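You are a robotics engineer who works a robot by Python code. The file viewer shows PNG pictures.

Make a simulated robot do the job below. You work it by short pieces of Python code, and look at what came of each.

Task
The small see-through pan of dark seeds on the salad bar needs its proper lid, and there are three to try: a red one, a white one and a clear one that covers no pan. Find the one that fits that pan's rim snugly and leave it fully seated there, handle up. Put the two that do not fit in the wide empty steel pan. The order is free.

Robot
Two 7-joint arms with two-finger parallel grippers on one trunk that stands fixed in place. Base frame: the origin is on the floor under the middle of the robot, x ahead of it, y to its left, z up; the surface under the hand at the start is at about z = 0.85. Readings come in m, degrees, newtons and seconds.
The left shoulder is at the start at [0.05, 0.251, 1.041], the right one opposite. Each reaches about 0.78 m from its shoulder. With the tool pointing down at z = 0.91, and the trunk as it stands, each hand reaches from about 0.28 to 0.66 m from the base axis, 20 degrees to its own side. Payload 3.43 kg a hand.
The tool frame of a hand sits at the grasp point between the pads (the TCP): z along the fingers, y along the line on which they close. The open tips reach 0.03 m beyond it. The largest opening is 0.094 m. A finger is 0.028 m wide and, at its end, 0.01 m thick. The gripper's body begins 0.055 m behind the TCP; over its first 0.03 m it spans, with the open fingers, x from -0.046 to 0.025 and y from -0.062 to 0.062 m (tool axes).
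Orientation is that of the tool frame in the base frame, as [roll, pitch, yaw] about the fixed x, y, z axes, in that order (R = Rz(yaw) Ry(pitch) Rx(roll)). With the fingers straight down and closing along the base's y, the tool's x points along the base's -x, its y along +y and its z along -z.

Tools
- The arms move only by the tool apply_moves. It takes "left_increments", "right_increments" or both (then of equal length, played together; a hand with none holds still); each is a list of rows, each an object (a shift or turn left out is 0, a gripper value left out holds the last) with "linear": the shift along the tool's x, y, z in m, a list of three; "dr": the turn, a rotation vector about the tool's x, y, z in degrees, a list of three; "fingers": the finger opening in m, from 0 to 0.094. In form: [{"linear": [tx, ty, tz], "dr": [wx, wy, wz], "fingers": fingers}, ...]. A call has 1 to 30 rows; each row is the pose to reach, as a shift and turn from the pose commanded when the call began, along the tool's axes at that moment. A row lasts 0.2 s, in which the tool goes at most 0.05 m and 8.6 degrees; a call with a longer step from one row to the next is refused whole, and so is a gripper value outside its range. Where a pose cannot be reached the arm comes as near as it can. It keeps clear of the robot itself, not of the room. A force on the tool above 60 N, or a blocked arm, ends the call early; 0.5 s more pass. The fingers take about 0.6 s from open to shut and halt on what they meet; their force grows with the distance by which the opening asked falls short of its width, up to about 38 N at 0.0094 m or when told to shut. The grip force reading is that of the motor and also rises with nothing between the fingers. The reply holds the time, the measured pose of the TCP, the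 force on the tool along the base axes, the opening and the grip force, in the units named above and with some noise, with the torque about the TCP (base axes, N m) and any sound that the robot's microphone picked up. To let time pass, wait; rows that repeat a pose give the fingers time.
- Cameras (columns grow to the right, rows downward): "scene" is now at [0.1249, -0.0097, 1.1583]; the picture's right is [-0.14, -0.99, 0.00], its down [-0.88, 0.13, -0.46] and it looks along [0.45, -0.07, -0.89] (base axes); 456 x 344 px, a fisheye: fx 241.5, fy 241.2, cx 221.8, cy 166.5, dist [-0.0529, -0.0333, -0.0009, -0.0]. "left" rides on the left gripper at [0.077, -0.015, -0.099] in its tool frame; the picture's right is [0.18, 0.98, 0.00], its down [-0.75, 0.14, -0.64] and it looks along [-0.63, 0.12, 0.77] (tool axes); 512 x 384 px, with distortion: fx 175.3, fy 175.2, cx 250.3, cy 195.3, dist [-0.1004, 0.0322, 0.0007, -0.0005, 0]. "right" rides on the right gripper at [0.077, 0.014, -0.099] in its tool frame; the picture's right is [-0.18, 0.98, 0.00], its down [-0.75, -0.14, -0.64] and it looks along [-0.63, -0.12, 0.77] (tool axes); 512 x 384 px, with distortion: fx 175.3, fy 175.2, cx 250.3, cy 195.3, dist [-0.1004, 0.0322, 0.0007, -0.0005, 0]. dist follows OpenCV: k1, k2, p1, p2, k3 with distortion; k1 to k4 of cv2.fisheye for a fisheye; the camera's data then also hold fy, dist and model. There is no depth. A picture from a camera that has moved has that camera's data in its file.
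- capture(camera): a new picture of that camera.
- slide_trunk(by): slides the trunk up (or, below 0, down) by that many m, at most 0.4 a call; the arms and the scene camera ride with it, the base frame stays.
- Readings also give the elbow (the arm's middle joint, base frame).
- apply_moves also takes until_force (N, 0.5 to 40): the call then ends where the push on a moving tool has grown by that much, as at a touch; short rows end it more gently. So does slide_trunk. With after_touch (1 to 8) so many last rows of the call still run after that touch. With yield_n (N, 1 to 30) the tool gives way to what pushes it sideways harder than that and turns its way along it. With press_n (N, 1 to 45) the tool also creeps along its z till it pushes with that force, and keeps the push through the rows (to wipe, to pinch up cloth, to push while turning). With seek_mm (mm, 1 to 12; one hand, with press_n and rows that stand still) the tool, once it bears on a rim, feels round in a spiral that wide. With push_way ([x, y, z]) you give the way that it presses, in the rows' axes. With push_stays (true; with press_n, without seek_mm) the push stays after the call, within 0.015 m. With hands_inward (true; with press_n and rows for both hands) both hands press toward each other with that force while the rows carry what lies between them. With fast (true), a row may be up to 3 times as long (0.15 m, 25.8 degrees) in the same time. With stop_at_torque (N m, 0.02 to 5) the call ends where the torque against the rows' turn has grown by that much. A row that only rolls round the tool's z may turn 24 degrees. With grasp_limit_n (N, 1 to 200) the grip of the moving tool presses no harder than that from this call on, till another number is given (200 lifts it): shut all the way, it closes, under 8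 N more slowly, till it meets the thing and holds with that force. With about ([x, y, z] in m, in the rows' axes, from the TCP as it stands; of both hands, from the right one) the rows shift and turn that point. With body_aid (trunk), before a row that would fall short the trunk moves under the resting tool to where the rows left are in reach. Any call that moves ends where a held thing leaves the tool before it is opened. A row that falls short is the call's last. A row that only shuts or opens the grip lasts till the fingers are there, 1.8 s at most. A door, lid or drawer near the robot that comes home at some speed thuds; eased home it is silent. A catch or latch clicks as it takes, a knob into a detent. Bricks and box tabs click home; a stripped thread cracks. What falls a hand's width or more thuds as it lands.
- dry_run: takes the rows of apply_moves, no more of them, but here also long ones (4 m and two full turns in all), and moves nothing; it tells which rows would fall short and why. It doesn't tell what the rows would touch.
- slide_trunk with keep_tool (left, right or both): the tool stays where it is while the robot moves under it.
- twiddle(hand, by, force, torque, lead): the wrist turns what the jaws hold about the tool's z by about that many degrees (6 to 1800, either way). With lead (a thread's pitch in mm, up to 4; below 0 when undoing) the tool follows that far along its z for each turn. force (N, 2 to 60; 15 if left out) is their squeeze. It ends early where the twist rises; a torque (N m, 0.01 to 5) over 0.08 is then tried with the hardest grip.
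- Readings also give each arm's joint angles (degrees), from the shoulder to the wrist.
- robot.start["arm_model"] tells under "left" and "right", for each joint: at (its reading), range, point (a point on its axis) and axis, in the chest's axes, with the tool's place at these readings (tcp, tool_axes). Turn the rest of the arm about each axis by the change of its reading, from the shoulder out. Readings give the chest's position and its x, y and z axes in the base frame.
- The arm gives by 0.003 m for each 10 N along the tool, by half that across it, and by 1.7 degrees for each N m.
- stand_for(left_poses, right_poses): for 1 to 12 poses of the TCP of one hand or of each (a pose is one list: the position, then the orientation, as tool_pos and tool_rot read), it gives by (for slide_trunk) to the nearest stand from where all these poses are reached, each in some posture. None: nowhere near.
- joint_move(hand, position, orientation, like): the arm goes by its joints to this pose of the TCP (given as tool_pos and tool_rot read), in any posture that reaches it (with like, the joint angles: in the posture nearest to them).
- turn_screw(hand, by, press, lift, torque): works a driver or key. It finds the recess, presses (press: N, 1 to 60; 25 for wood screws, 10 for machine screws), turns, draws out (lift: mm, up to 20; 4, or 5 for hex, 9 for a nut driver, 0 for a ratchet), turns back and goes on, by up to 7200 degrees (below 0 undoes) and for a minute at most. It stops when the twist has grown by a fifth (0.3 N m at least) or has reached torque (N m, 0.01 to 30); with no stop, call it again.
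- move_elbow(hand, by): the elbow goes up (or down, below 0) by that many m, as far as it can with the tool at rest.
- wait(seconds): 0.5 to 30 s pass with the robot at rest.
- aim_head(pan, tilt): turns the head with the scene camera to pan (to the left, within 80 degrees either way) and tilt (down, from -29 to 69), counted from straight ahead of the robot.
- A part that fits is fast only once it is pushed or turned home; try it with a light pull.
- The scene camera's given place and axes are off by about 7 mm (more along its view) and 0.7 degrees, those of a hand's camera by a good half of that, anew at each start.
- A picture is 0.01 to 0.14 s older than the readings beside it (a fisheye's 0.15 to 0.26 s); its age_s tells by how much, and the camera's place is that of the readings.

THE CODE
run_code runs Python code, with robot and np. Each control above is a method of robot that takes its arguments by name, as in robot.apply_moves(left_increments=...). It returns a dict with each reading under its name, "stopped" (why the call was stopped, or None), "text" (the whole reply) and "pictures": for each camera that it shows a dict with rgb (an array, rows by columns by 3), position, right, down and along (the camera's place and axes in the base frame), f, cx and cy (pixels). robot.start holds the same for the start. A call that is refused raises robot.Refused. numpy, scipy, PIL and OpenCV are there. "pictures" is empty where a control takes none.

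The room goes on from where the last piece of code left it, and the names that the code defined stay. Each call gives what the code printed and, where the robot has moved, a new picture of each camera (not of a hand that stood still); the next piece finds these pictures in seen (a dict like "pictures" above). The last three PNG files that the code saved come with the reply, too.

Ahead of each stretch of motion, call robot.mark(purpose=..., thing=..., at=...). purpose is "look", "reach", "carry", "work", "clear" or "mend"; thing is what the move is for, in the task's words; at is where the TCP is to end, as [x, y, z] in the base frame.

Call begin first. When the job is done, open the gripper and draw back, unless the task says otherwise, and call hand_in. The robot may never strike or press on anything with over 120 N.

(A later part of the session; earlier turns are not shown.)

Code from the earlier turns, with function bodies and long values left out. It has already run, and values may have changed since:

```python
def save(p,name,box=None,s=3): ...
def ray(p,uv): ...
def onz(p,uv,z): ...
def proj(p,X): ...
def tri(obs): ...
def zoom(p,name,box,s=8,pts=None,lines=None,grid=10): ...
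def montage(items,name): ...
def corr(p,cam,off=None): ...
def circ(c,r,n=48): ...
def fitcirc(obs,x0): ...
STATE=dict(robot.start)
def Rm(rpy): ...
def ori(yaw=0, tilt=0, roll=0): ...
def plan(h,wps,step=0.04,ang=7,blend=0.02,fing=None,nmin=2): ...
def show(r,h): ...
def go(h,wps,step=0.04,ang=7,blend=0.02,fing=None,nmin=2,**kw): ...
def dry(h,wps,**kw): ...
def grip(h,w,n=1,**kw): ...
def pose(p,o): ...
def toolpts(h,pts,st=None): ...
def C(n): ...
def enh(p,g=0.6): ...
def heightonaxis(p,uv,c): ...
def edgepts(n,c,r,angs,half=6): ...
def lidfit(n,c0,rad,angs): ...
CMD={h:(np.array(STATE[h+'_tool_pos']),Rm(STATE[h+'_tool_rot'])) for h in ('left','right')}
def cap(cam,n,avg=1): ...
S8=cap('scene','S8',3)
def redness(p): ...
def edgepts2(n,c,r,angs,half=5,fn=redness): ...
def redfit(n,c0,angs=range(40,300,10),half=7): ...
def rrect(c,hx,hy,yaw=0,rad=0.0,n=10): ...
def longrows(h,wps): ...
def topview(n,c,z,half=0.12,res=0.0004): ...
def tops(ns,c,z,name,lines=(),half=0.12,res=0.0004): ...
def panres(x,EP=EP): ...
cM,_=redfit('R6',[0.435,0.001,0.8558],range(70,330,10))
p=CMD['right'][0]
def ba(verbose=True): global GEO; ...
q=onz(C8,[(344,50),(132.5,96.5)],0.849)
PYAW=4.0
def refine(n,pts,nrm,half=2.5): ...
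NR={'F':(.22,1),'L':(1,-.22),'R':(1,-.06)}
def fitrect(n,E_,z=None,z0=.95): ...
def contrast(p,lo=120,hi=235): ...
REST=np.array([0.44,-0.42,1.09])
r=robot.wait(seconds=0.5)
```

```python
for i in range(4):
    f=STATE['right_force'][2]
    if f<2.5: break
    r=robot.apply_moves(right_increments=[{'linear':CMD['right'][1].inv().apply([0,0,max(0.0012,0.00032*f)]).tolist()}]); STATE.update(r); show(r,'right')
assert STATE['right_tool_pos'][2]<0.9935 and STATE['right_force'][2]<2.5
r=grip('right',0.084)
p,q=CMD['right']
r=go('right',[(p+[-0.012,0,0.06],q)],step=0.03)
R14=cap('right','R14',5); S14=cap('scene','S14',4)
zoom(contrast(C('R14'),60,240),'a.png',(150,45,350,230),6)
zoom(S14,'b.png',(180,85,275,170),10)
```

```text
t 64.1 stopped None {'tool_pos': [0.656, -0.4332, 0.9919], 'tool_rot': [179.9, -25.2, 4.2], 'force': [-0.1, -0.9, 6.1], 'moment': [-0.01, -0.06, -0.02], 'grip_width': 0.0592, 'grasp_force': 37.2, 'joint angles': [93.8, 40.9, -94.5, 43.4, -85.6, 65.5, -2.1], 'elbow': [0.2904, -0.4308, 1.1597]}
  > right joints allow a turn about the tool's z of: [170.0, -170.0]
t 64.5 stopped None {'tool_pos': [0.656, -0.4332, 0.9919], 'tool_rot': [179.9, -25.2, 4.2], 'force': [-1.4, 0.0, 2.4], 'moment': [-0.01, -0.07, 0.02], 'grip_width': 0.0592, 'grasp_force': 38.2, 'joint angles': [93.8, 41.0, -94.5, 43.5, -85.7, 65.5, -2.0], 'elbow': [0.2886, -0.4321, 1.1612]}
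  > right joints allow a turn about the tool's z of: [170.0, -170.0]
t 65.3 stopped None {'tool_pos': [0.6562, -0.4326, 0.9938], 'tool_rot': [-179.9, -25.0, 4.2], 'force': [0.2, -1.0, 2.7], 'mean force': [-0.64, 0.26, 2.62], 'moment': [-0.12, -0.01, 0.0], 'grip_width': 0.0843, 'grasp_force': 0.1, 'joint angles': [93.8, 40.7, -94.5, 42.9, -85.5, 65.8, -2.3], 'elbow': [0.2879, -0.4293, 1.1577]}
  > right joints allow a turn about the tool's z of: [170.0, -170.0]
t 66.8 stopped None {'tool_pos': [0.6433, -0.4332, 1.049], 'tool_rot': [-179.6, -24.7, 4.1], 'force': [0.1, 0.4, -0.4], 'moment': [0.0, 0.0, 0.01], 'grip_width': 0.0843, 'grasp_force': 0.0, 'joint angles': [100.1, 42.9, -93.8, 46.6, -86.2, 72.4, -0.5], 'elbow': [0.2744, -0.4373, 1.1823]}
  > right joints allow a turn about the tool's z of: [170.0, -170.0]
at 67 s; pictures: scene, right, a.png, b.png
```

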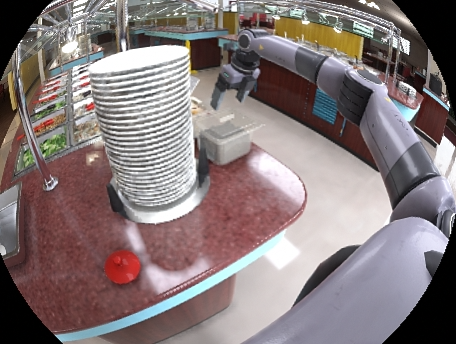

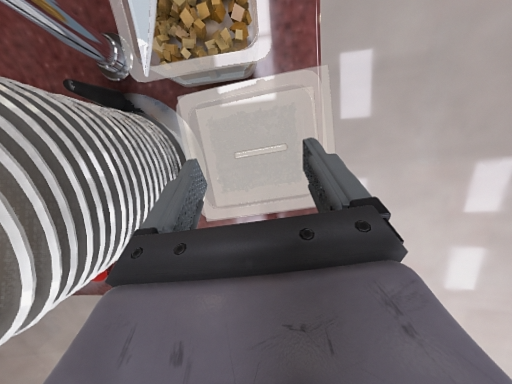

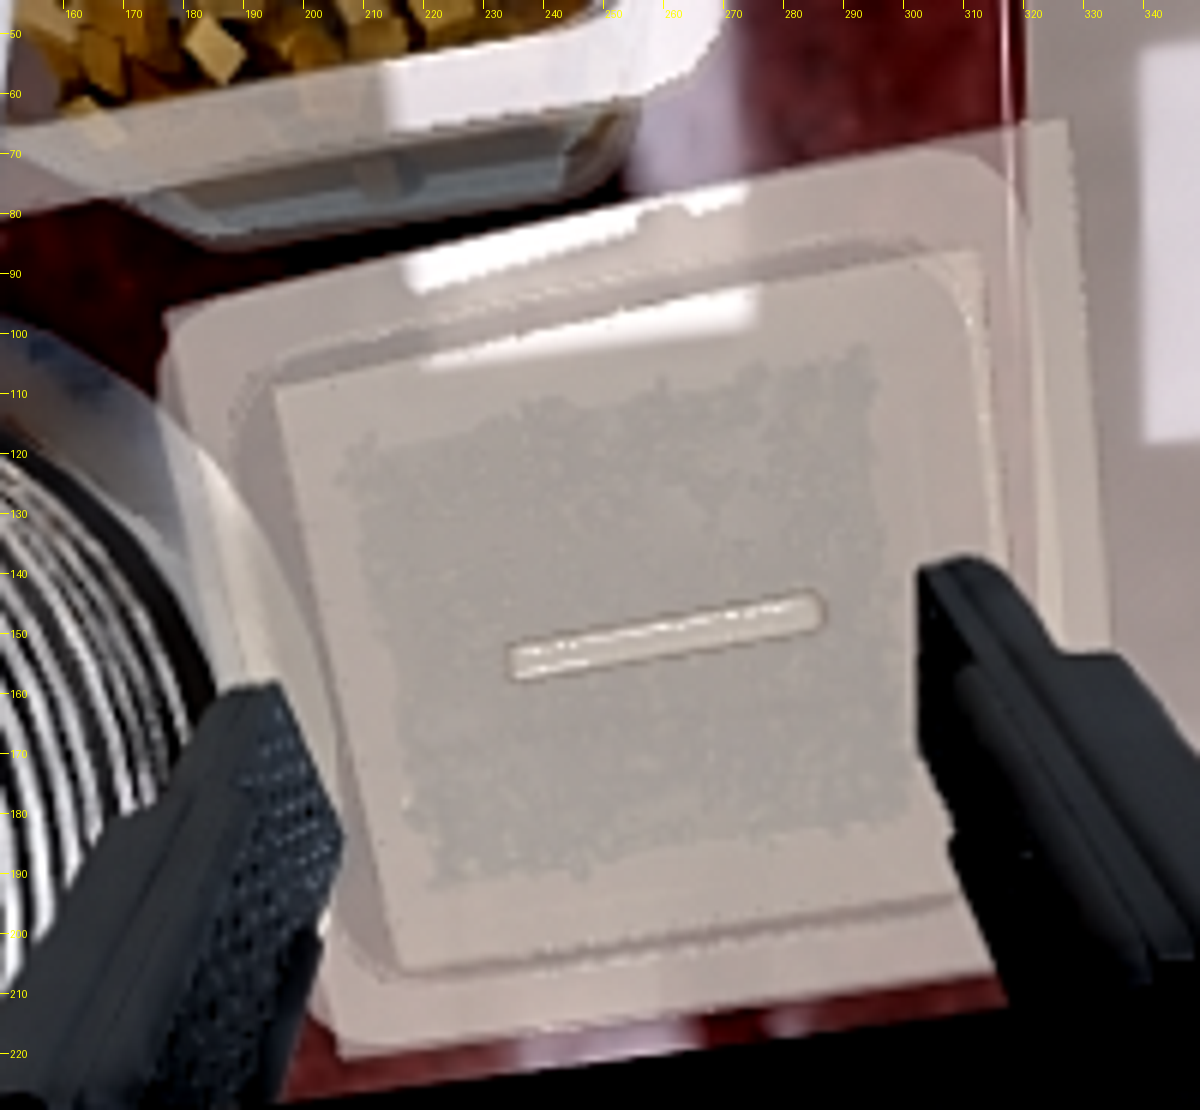

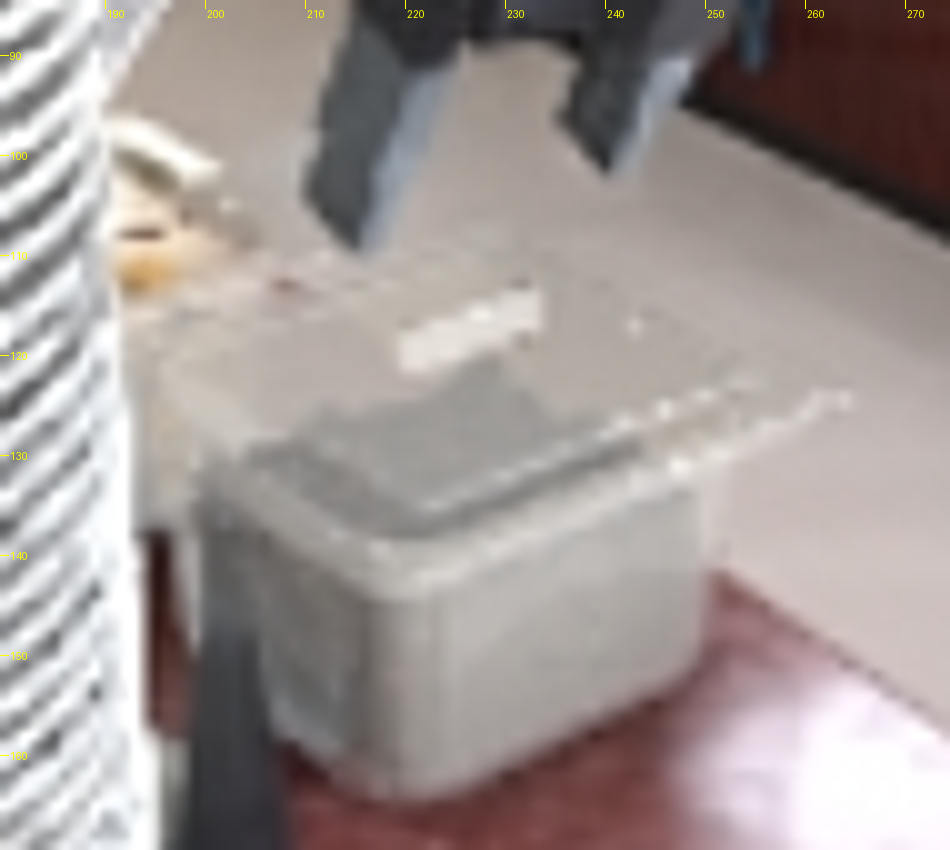

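```python
NR['N']=(.13,1)
lid14={'F':[(188,92.8),(205,88.7),(282,73),(300,69.7),(312,67)],'N':[(215,219.6),(228,217.8),(292,209.7),(308,207.8)],'R':[(328.5,78),(331,105),(333.5,135),(334.5,148)],'L':[(178,101),(180,110)]}
lid14={k:(refine('R14',v,NR[k],half=1.5) if k!='L' else np.array(v)) for k,v in lid14.items()}
pan14={'R':[(321.5,97),(323.5,115),(325,132),(326.5,147)],'L':[(177,118),(179,127),(181,136),(183.5,147)],'F':[(290,71.9)],'N':[(222,217.2)]}
pan14={k:(refine('R14',v,NR[k],half=1.5) if k in 'RL' else np.array(v)) for k,v in pan14.items()}
xl=fitrect('R14',lid14); xp=fitrect('R14',pan14); print(xp-xl)
print('inner',onz(C('R14'),[(195,109),(312.3,86),(216.3,206.5)],xl[2]+0.004))
print('handle',onz(C('R14'),[(233.8,155),(287,146)],xl[2]+0.023))
zoom(contrast(C('R14'),60,240),'a.png',(150,45,350,230),6,lines=[rrect(xp[:3],.081,.088,xp[3],.018),rrect(xl[:3],.081,.088,xl[3])])
```

```text
[ 0.6687 -0.4395  0.9482  4.1084] [ 0.1  0.1  0.1  0.1  0.2 -0.2 -0.1 -0.3 -0.  -0.1  0.3  0.4  0.  -0.3
 -0.3]
[ 0.6689 -0.4313  0.9433  4.4026] [ 0.3  1.3 -1.  -0.7 -0.1 -0.2 -0.1  2.4 -0.2  0.2]
[ 0.0002  0.0082 -0.0049  0.2942]
inner [[ 0.7249 -0.3677  0.9522]
 [ 0.7338 -0.5029  0.9522]
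 [ 0.603  -0.3758  0.9522]]
handle [[ 0.6673 -0.4106  0.9712]
 [ 0.6714 -0.4689  0.9712]]
at 67 s; pictures: a.png
```

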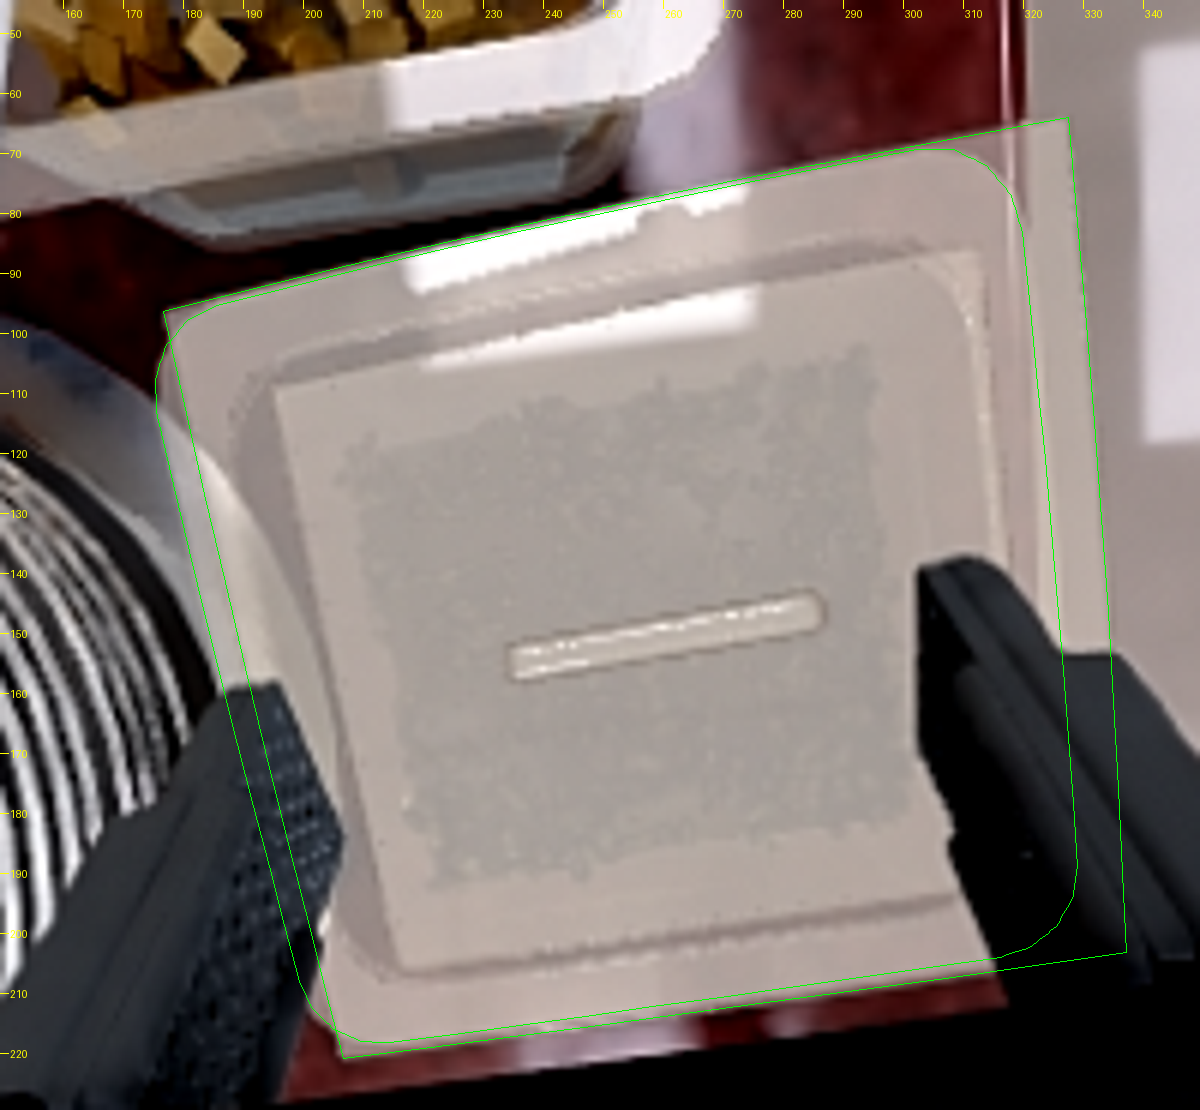

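```python
CMD['right']=(np.array([0.6437,-0.4332,1.049]),CMD['right'][1])
pT=np.array([0.6567,-0.4322,0.9975])
robot.mark(purpose='mend',thing='the clear lid',at=pT.tolist())
r=go('right',[(pT,CMD['right'][1])],step=0.025,fing=(0.092,0),until_force=4)
r=robot.apply_moves(right_increments=[{'fingers':w} for w in (0.074,0.056)]); STATE.update(r); show(r,'right')
R15=cap('right','R15',5)
zoom(contrast(C('R15'),70,235),'a.png',(125,35,365,215),6)
```

```text
t 69.3 stopped None {'tool_pos': [0.6571, -0.4342, 0.9989], 'tool_rot': [-179.7, -25.1, 4.2], 'force': [-0.5, -0.6, 0.1], 'moment': [0.01, -0.03, 0.03], 'grip_width': 0.0916, 'grasp_force': 0.0, 'joint angles': [94.2, 40.4, -93.5, 42.1, -85.9, 66.8, -2.8], 'elbow': [0.2901, -0.4295, 1.1618]}
  > right joints allow a turn about the tool's z of: [170.0, -170.0]
t 70.2 stopped None {'tool_pos': [0.6571, -0.4342, 0.9989], 'tool_rot': [-179.8, -25.1, 4.3], 'force': [-0.3, 0.0, 0.2], 'mean force': [-0.14, 0.23, 0.09], 'moment': [-0.08, -0.04, -0.04], 'grip_width': 0.0591, 'grasp_force': 13.1, 'joint angles': [94.2, 40.4, -93.5, 42.1, -85.9, 66.8, -2.8], 'elbow': [0.2901, -0.4295, 1.1618]}
  > right joints allow a turn about the tool's z of: [170.0, -170.0]
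at 70 s; pictures: scene, right, a.png
```

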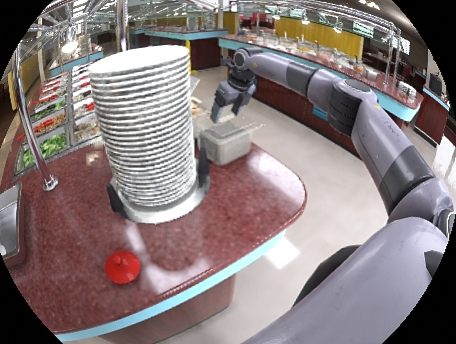

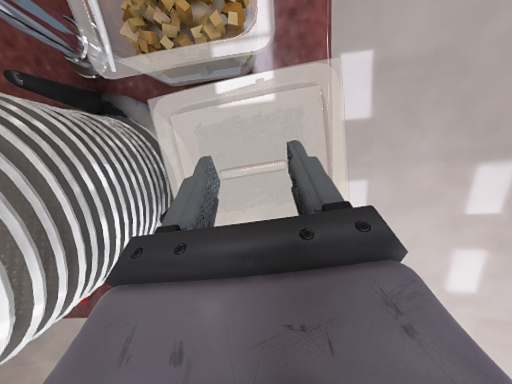

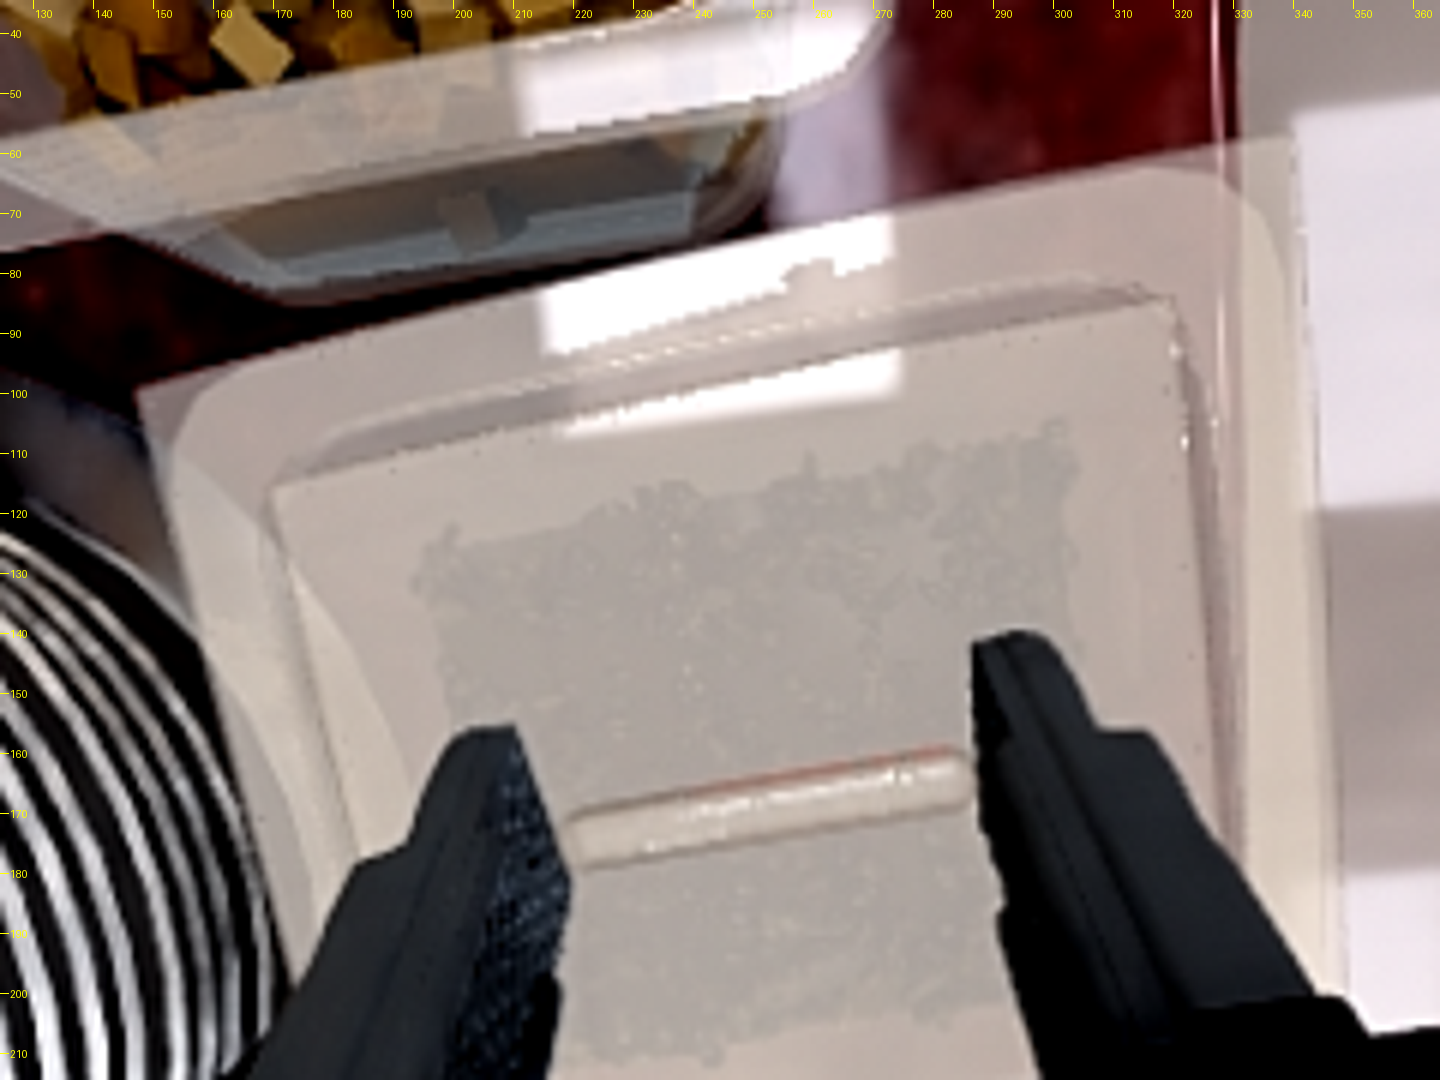

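```python
robot.mark(purpose='clear',thing='the clear lid',at=REST.tolist())
r=grip('right',0.086)
p,q=CMD['right']
r=go('right',[(p+[-0.014,0,0.058],q)],step=0.03)
R16=cap('right','R16',6)
zoom(contrast(C('R16'),60,240),'a.png',(150,45,350,230),6)
```

```text
t 71.0 stopped None {'tool_pos': [0.6572, -0.4342, 0.9989], 'tool_rot': [-179.9, -25.0, 4.1], 'force': [0.3, -0.4, 0.4], 'mean force': [-0.17, -0.19, 0.38], 'moment': [0.02, -0.01, 0.0], 'grip_width': 0.0865, 'grasp_force': 0.1, 'joint angles': [94.2, 40.4, -93.6, 42.2, -86.0, 66.8, -2.7], 'elbow': [0.2901, -0.4295, 1.1618]}
  > right joints allow a turn about the tool's z of: [170.0, -170.0]
t 72.2 stopped None {'tool_pos': [0.6436, -0.4325, 1.0552], 'tool_rot': [-179.9, -25.0, 4.0], 'force': [0.4, -0.9, -0.5], 'moment': [-0.03, 0.0, 0.04], 'grip_width': 0.0865, 'grasp_force': 0.1, 'joint angles': [100.5, 43.0, -93.2, 47.1, -87.0, 73.1, -0.1], 'elbow': [0.2782, -0.4397, 1.1867]}
  > right joints allow a turn about the tool's z of: [170.0, -170.0]
at 72 s; pictures: scene, right, a.png
```

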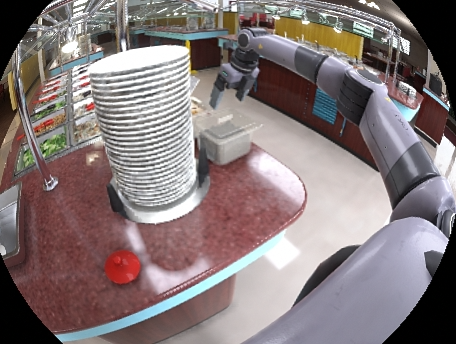

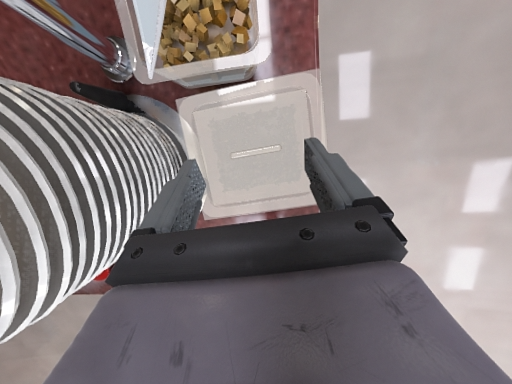

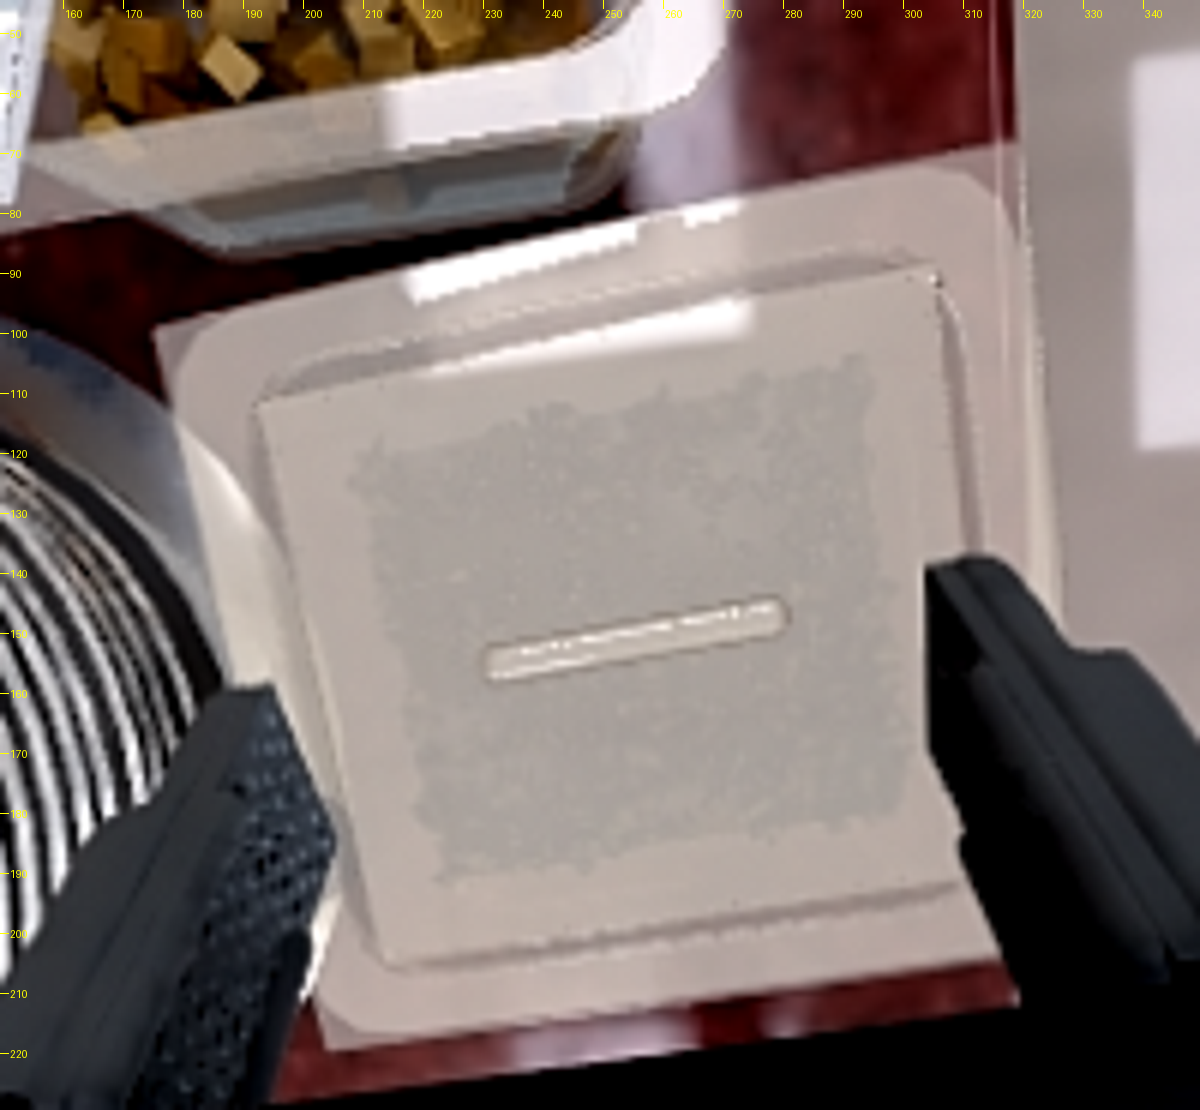

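```python
robot.mark(purpose='clear',thing='the clear lid',at=REST.tolist())
r=go('right',[(REST,ori(PYAW-180,-12))])
print(STATE['left_tool_pos'],STATE['left_tool_rot'])
oL=ori(-15,0); CMD['left']=(np.array([0.43,0.221,1.1105]),oL)
gL=np.array([cM[0],cM[1],0.9022])-oL.apply([0.001,0,0])
robot.mark(purpose='reach',thing='the red lid',at=gL.tolist())
r=go('left',[(gL+[0,0.012,0.06],oL),(gL+[0,0,0.028],oL)],fing=(0.04,0))
L8=cap('left','L8',2); c,ring=redfit('L8',[cM[0],cM[1],0.8558],range(0,360,10))
zoom(C('L8'),'a.png',(180,80,330,220),6,lines=[circ(c,.0435),circ(c+[0,0,.0252],.0095)])
```

```text
t 74.1 stopped None {'tool_pos': [0.4387, -0.4196, 1.0932], 'tool_rot': [-179.5, -11.8, 3.9], 'force': [-1.0, -0.2, -0.2], 'moment': [0.01, 0.06, 0.03], 'grip_width': 0.0865, 'grasp_force': 0.1, 'joint angles': [114.0, 72.8, -93.8, 98.2, -84.2, 96.8, 22.0], 'elbow': [0.1484, -0.5309, 1.1855]}
  > right joints allow a turn about the tool's z of: [150.0, -190.0]
[0.4308, 0.2221, 1.1116] [-179.8, 0.0, 165.1]
t 76.6 stopped None {'tool_pos': [0.4334, 0.0005, 0.9327], 'tool_rot': [-179.8, -0.1, 165.1], 'force': [0.4, 0.3, 0.8], 'moment': [0.02, 0.02, -0.02], 'grip_width': 0.04, 'grasp_force': 0.1, 'joint angles': [100.5, 6.4, -107.2, 84.6, -77.5, 75.2, -119.9], 'elbow': [0.3423, 0.2657, 1.1924]}
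  > left joints allow a turn about the tool's z of: [50.0, -310.0]
L8 [0.4362 0.0003 0.8535] 0.00013490267048656135 ring in tool [-0.0028  0.0007  0.054 ]
at 77 s; pictures: scene, right, left, a.png
```

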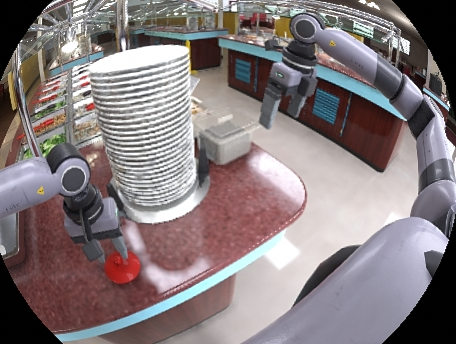

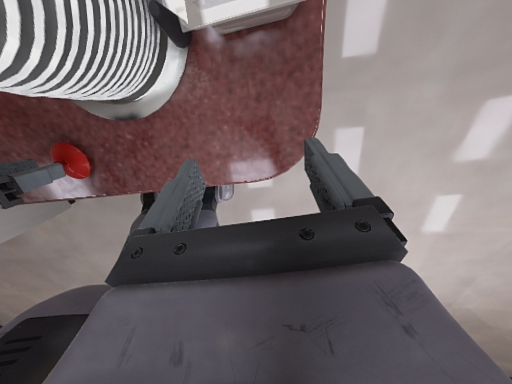

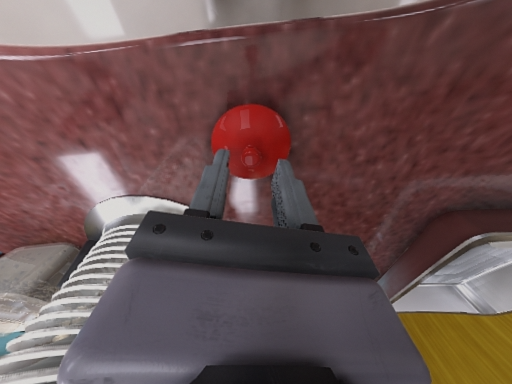

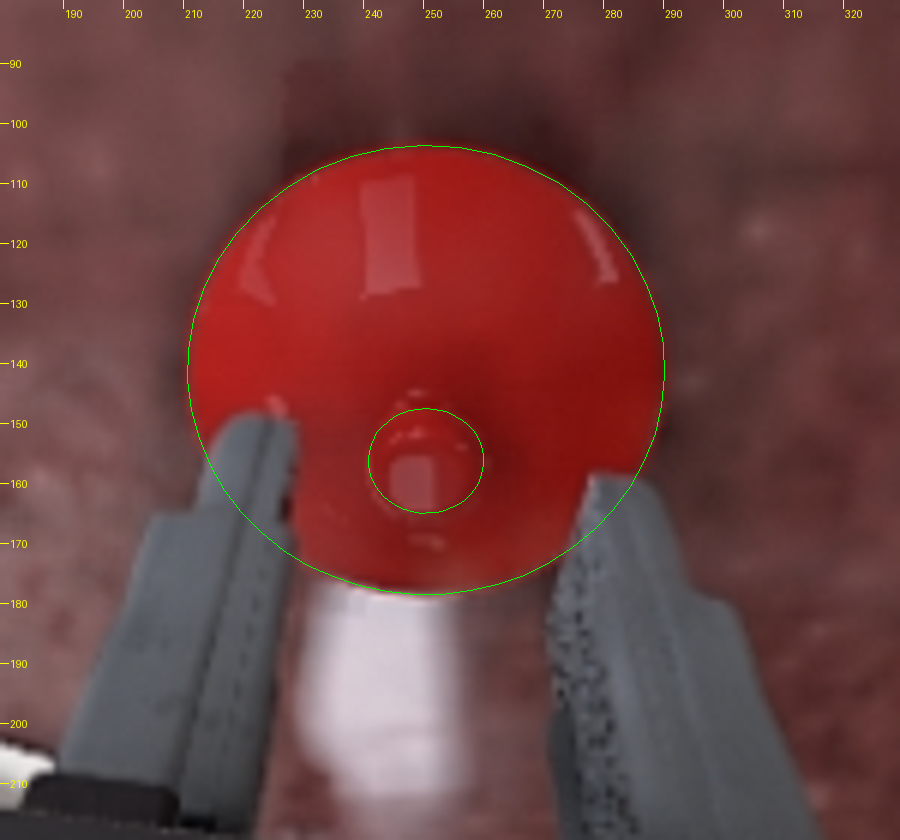

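```python
gL=np.array([0.4362,-0.0003,0.9015])
robot.mark(purpose='reach',thing='the red lid',at=gL.tolist())
r=go('left',[(gL,oL)],step=0.02,until_force=4)
r=grip('left',0.0)
L9=cap('left','L9',2); c,ring=redfit('L9',[0.4355,0,0.8558],range(40,300,10))
assert 0.017<r['left_grip_width']<0.0205
robot.mark(purpose='carry',thing='the red lid',at=[0.612,0.343,0.91])
r=go('left',[(gL+[0,0.002,0.025],oL)],step=0.009)
L10=cap('left','L10',2); c,ring=redfit('L10',c+[0,0.002,0.023],range(40,300,10))
print('white in pan',onz(C('L7'),[(251.5,171.5)],0.9133-0.0215))
for t in (6,9,12):
    oP=ori(8,t); pR=np.array([0.612,0.343,0.91])
    wps=[(gL+[0.01,0.03,0.05],oL),([0.50,0.17,0.99],ori(-4,4)),(pR+[-0.02,-0.04,0.095],ori(6,t)),(pR+[0,0,0.085],oP),(pR+[0,0,0.012],oP)]
    dry('left',wps,step=0.035,blend=0.014)
```

```text
t 78.1 stopped None {'tool_pos': [0.4367, 0.0, 0.9029], 'tool_rot': [-179.8, -0.1, 165.1], 'force': [-0.1, 0.0, 0.4], 'moment': [0.02, 0.03, -0.03], 'grip_width': 0.04, 'grasp_force': 0.1, 'joint angles': [97.3, 5.8, -109.2, 83.6, -80.1, 72.6, -119.9], 'elbow': [0.3453, 0.2601, 1.1754]}
  > left joints allow a turn about the tool's z of: [50.0, -310.0]
t 78.9 stopped None {'tool_pos': [0.4368, 0.0001, 0.9041], 'tool_rot': [-179.7, -0.1, 165.1], 'force': [0.5, 0.6, 3.4], 'mean force': [0.24, -0.11, 0.71], 'moment': [-0.1, 0.04, 0.02], 'grip_width': 0.0187, 'grasp_force': 38.3, 'joint angles': [97.4, 5.9, -109.0, 83.7, -80.0, 72.6, -119.9], 'elbow': [0.3445, 0.2637, 1.1752]}
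  > left joints allow a turn about the tool's z of: [50.0, -310.0]
L9 [0.4361 0.0015 0.8549] 7.83245878228575e-05 ring in tool [0.001  0.0013 0.024 ]
t 80.2 stopped None {'tool_pos': [0.4373, 0.0042, 0.9284], 'tool_rot': [-179.8, -0.1, 165.1], 'force': [-0.2, -0.7, -0.7], 'moment': [-0.06, 0.03, 0.01], 'grip_width': 0.0187, 'grasp_force': 38.5, 'joint angles': [99.7, 7.0, -107.3, 84.5, -78.3, 75.0, -120.4], 'elbow': [0.3433, 0.2673, 1.188]}
  > left joints allow a turn about the tool's z of: [50.0, -310.0]
L10 [0.4395 0.0039 0.8799] 5.5814175923697e-05 ring in tool [-0.0022  0.0003  0.0233]
white in pan [[0.611  0.4424 0.8918]]
16 every row is in reach
16 every row is in reach
16 every row is in reach
at 80 s; pictures: scene, left
```

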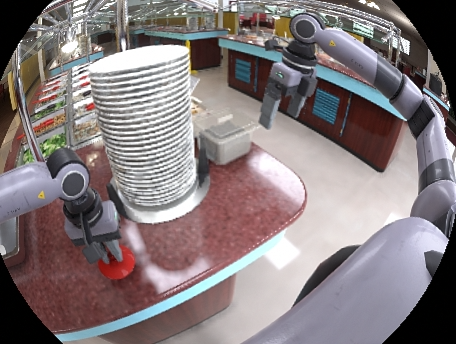

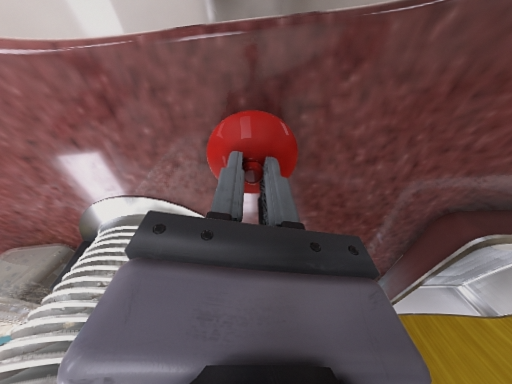

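```python
print('inner near edge',onz(C('L7'),[(130,66),(200,98),(300,144)],0.911)[:,0],'inner right edge',onz(C('L7'),[(10,128),(60,195)],0.911)[:,1])
t=6; oP=ori(8,t); pR=np.array([0.613,0.344,0.909])
wps=[(gL+[0.01,0.03,0.05],oL),([0.50,0.17,0.99],ori(-4,4)),(pR+[-0.02,-0.04,0.095],ori(6,t)),(pR+[0,0,0.085],oP),(pR+[0,0,0.012],oP)]
robot.mark(purpose='carry',thing='the red lid',at=pR.tolist())
r=go('left',wps,step=0.035,blend=0.014)
if not r['stopped']:
    r=go('left',[(pR-[0,0,0.012],oP)],step=0.004,until_force=2.5)
L11=cap('left','L11',2)
zoom(enh(L11),'a.png',(100,40,420,240),4)
```

```text
inner near edge [0.5592 0.5601 0.5604] inner right edge [0.291  0.2877]
t 83.8 stopped None {'tool_pos': [0.6115, 0.3463, 0.921], 'tool_rot': [-180.0, 5.8, -172.1], 'force': [-0.5, -0.2, -1.4], 'moment': [-0.01, 0.0, 0.02], 'grip_width': 0.0187, 'grasp_force': 37.9, 'joint angles': [94.2, 32.0, -109.6, 47.8, -77.8, 74.2, -157.7], 'elbow': [0.3114, 0.3929, 1.1537]}
  > left joints allow a turn about the tool's z of: [10.0, -330.0]
t 85.5 stopped stopped in row 6 (left hand): the force on the tool changed by as much as was asked; the commanded pose now lies on the row's line, as far along as the tool got {'tool_pos': [0.6119, 0.3454, 0.9126], 'tool_rot': [-180.0, 5.8, -172.1], 'force': [-0.4, -0.1, 0.0], 'moment': [-0.03, 0.01, 0.0], 'grip_width': 0.0187, 'grasp_force': 38.2, 'joint angles': [93.1, 31.7, -109.5, 47.4, -78.0, 73.3, -157.7], 'elbow': [0.3101, 0.3923, 1.1516]}
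  > left joints allow a turn about the tool's z of: [10.0, -330.0]
  > stopped in row 6 (left hand): the force on the tool changed by as much as was asked; the commanded pose now lies on the row's line, as far along as the tool got
at 85 s; pictures: scene, left, a.png
```

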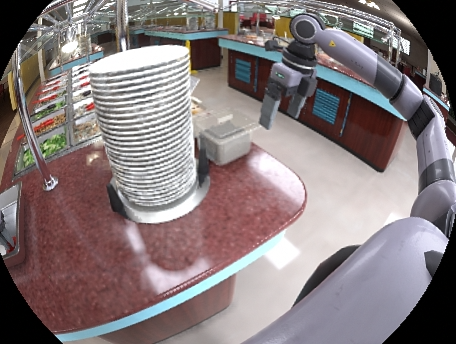

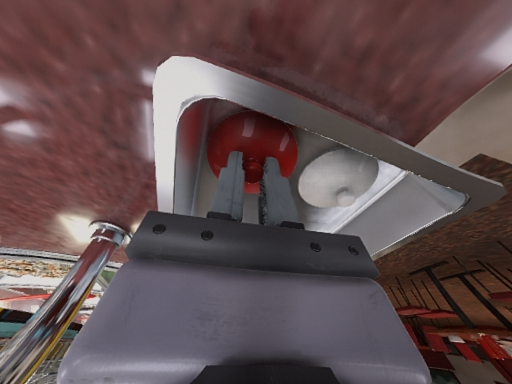

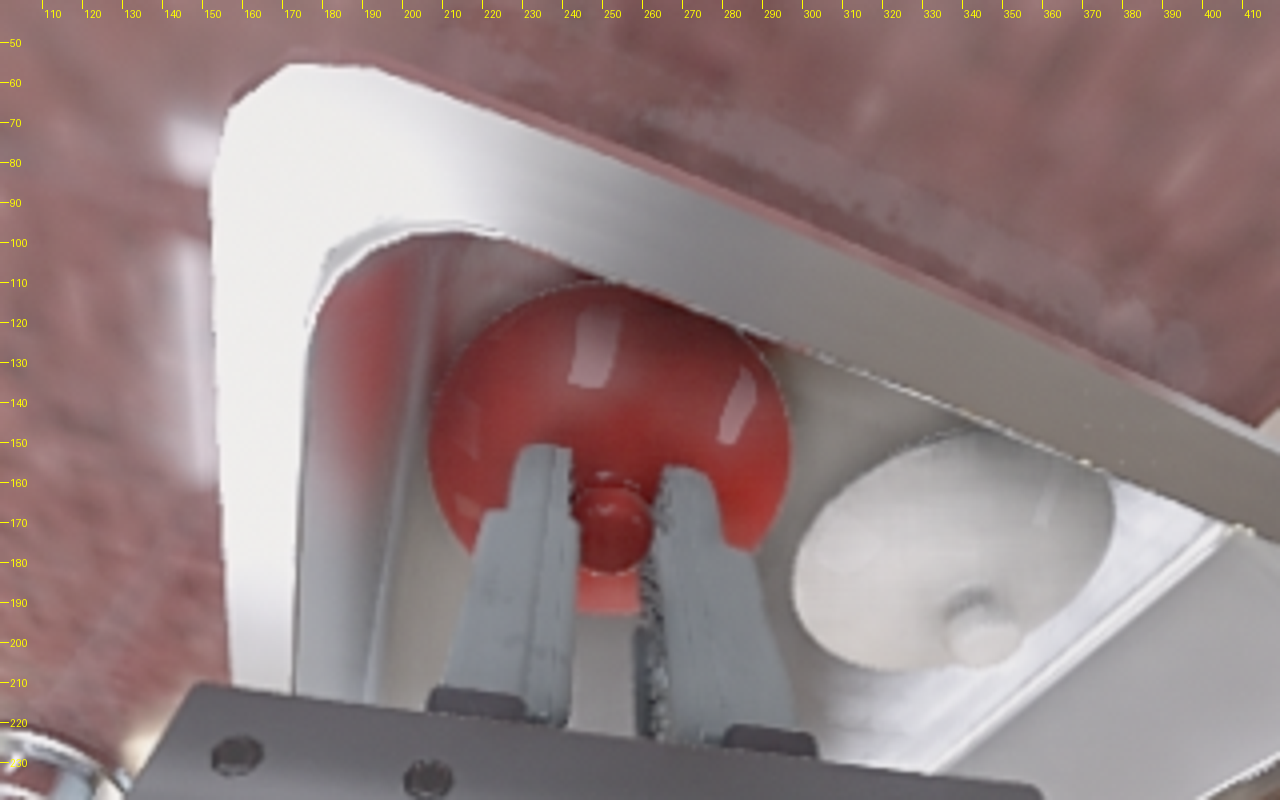

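```python
END=np.array([0.46,0.32,1.10])
robot.mark(purpose='clear',thing='the red lid',at=END.tolist())
r=grip('left',0.044)
p=CMD['left'][0]
r=go('left',[(p+[-0.012,0,0.08],oP),(END,ori(0,0))],fing=(0.09,0.5))
L12=cap('left','L12',2); S15=cap('scene','S15',3)
zoom(enh(L12,.8),'a.png',(180,120,370,250),6)
montage([(S8,(80,35,280,230),4),(S15,(80,35,280,230),4)],'b.png')
```

```text
t 86.2 stopped None {'tool_pos': [0.6119, 0.3454, 0.9125], 'tool_rot': [-180.0, 5.8, -172.0], 'force': [-0.8, 0.1, -0.6], 'mean force': [0.12, -0.53, -0.28], 'moment': [0.02, 0.0, 0.0], 'grip_width': 0.0449, 'grasp_force': 0.0, 'joint angles': [93.1, 31.7, -109.5, 47.4, -78.0, 73.3, -157.7], 'elbow': [0.3101, 0.3923, 1.1516]}
  > left joints allow a turn about the tool's z of: [10.0, -330.0]
t 88.4 stopped None {'tool_pos': [0.46, 0.3247, 1.1], 'tool_rot': [-179.8, 0.5, 180.0], 'force': [-0.8, 0.3, 0.5], 'moment': [-0.01, 0.0, 0.01], 'grip_width': 0.0903, 'grasp_force': 0.1, 'joint angles': [120.6, 53.0, -105.9, 90.4, -72.1, 98.4, -143.6], 'elbow': [0.2181, 0.4749, 1.2398]}
  > left joints allow a turn about the tool's z of: [30.0, -320.0]
at 88 s; pictures: scene, left, a.png, b.png
```

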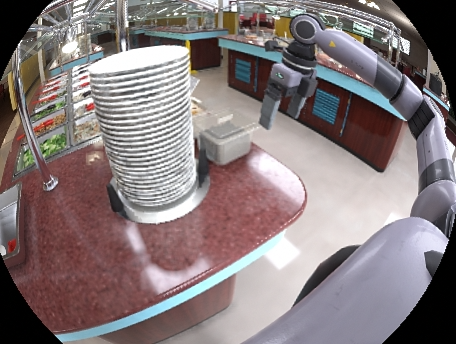

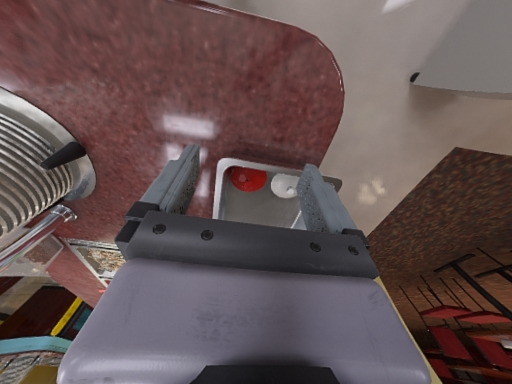

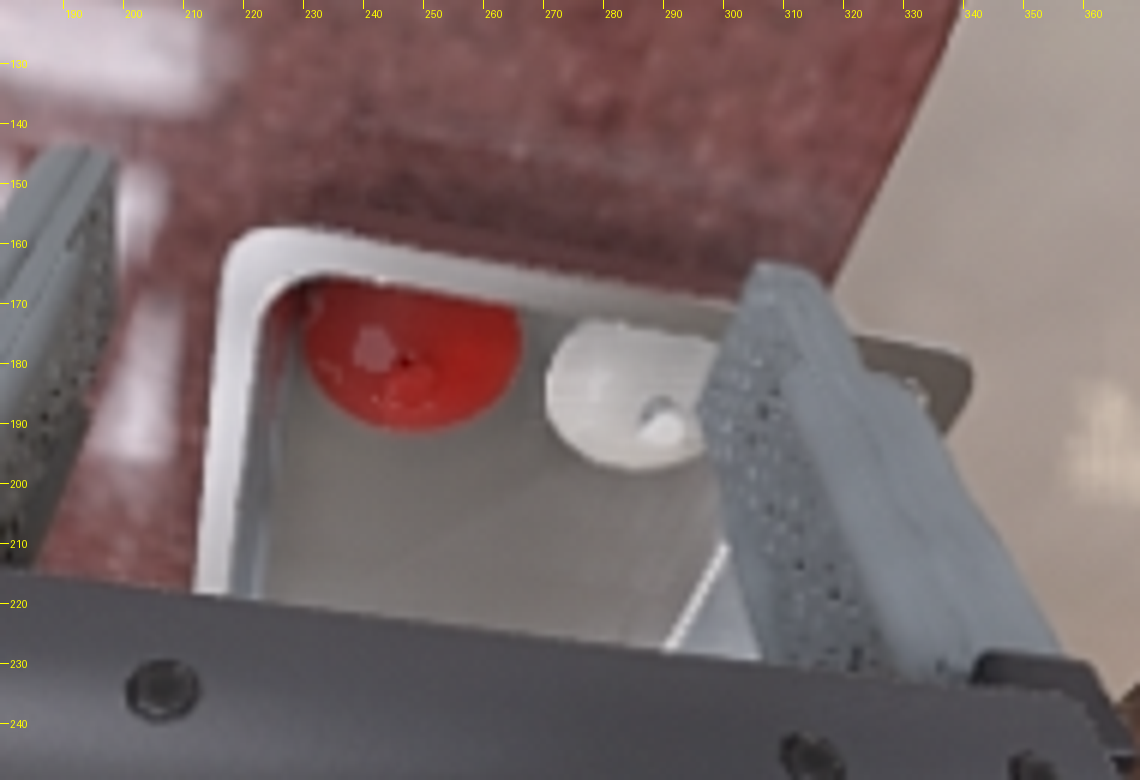

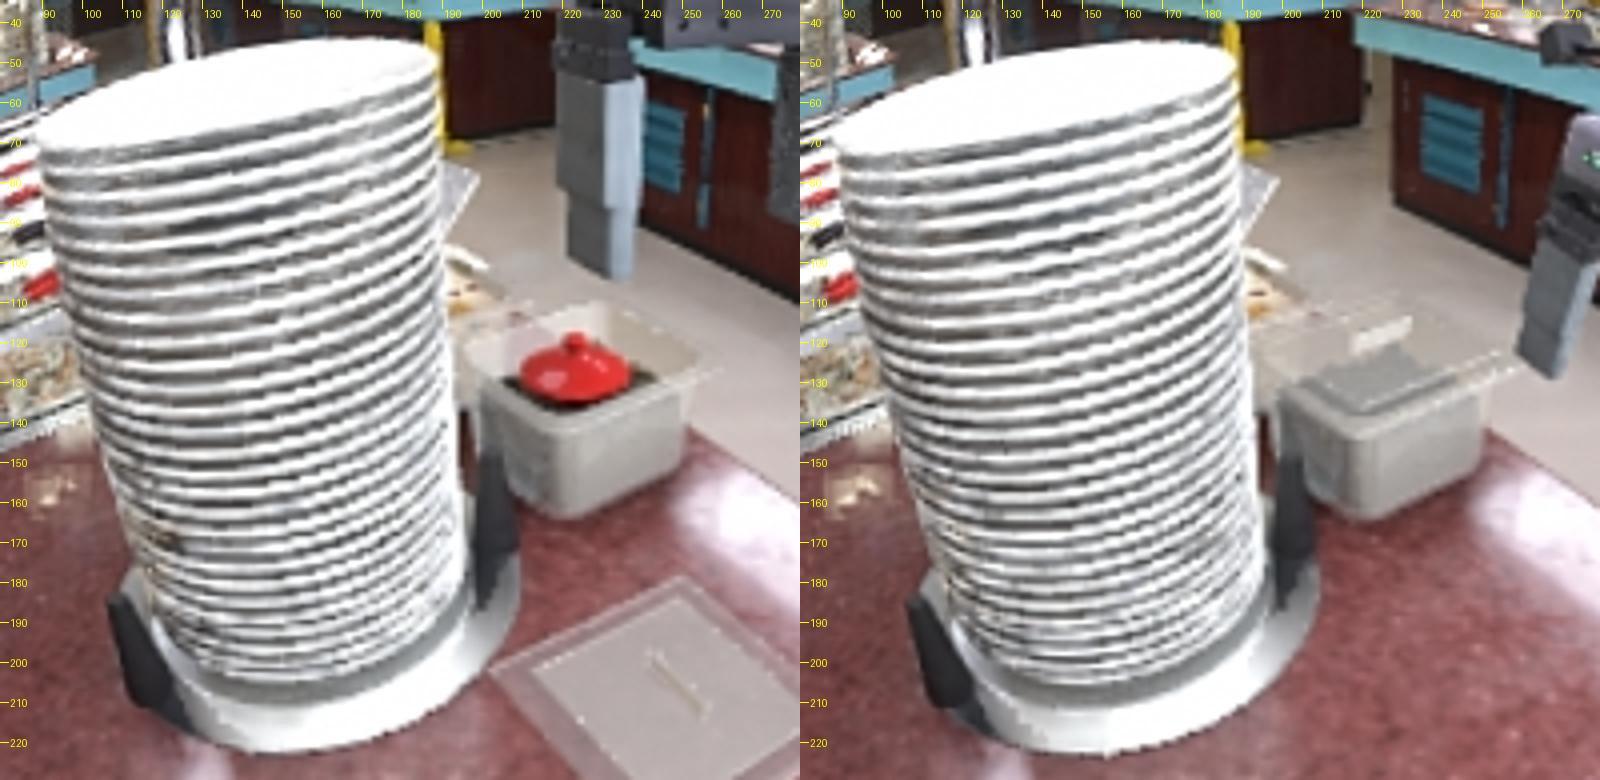

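Request:
hand_in()

```text
Handed in.
```

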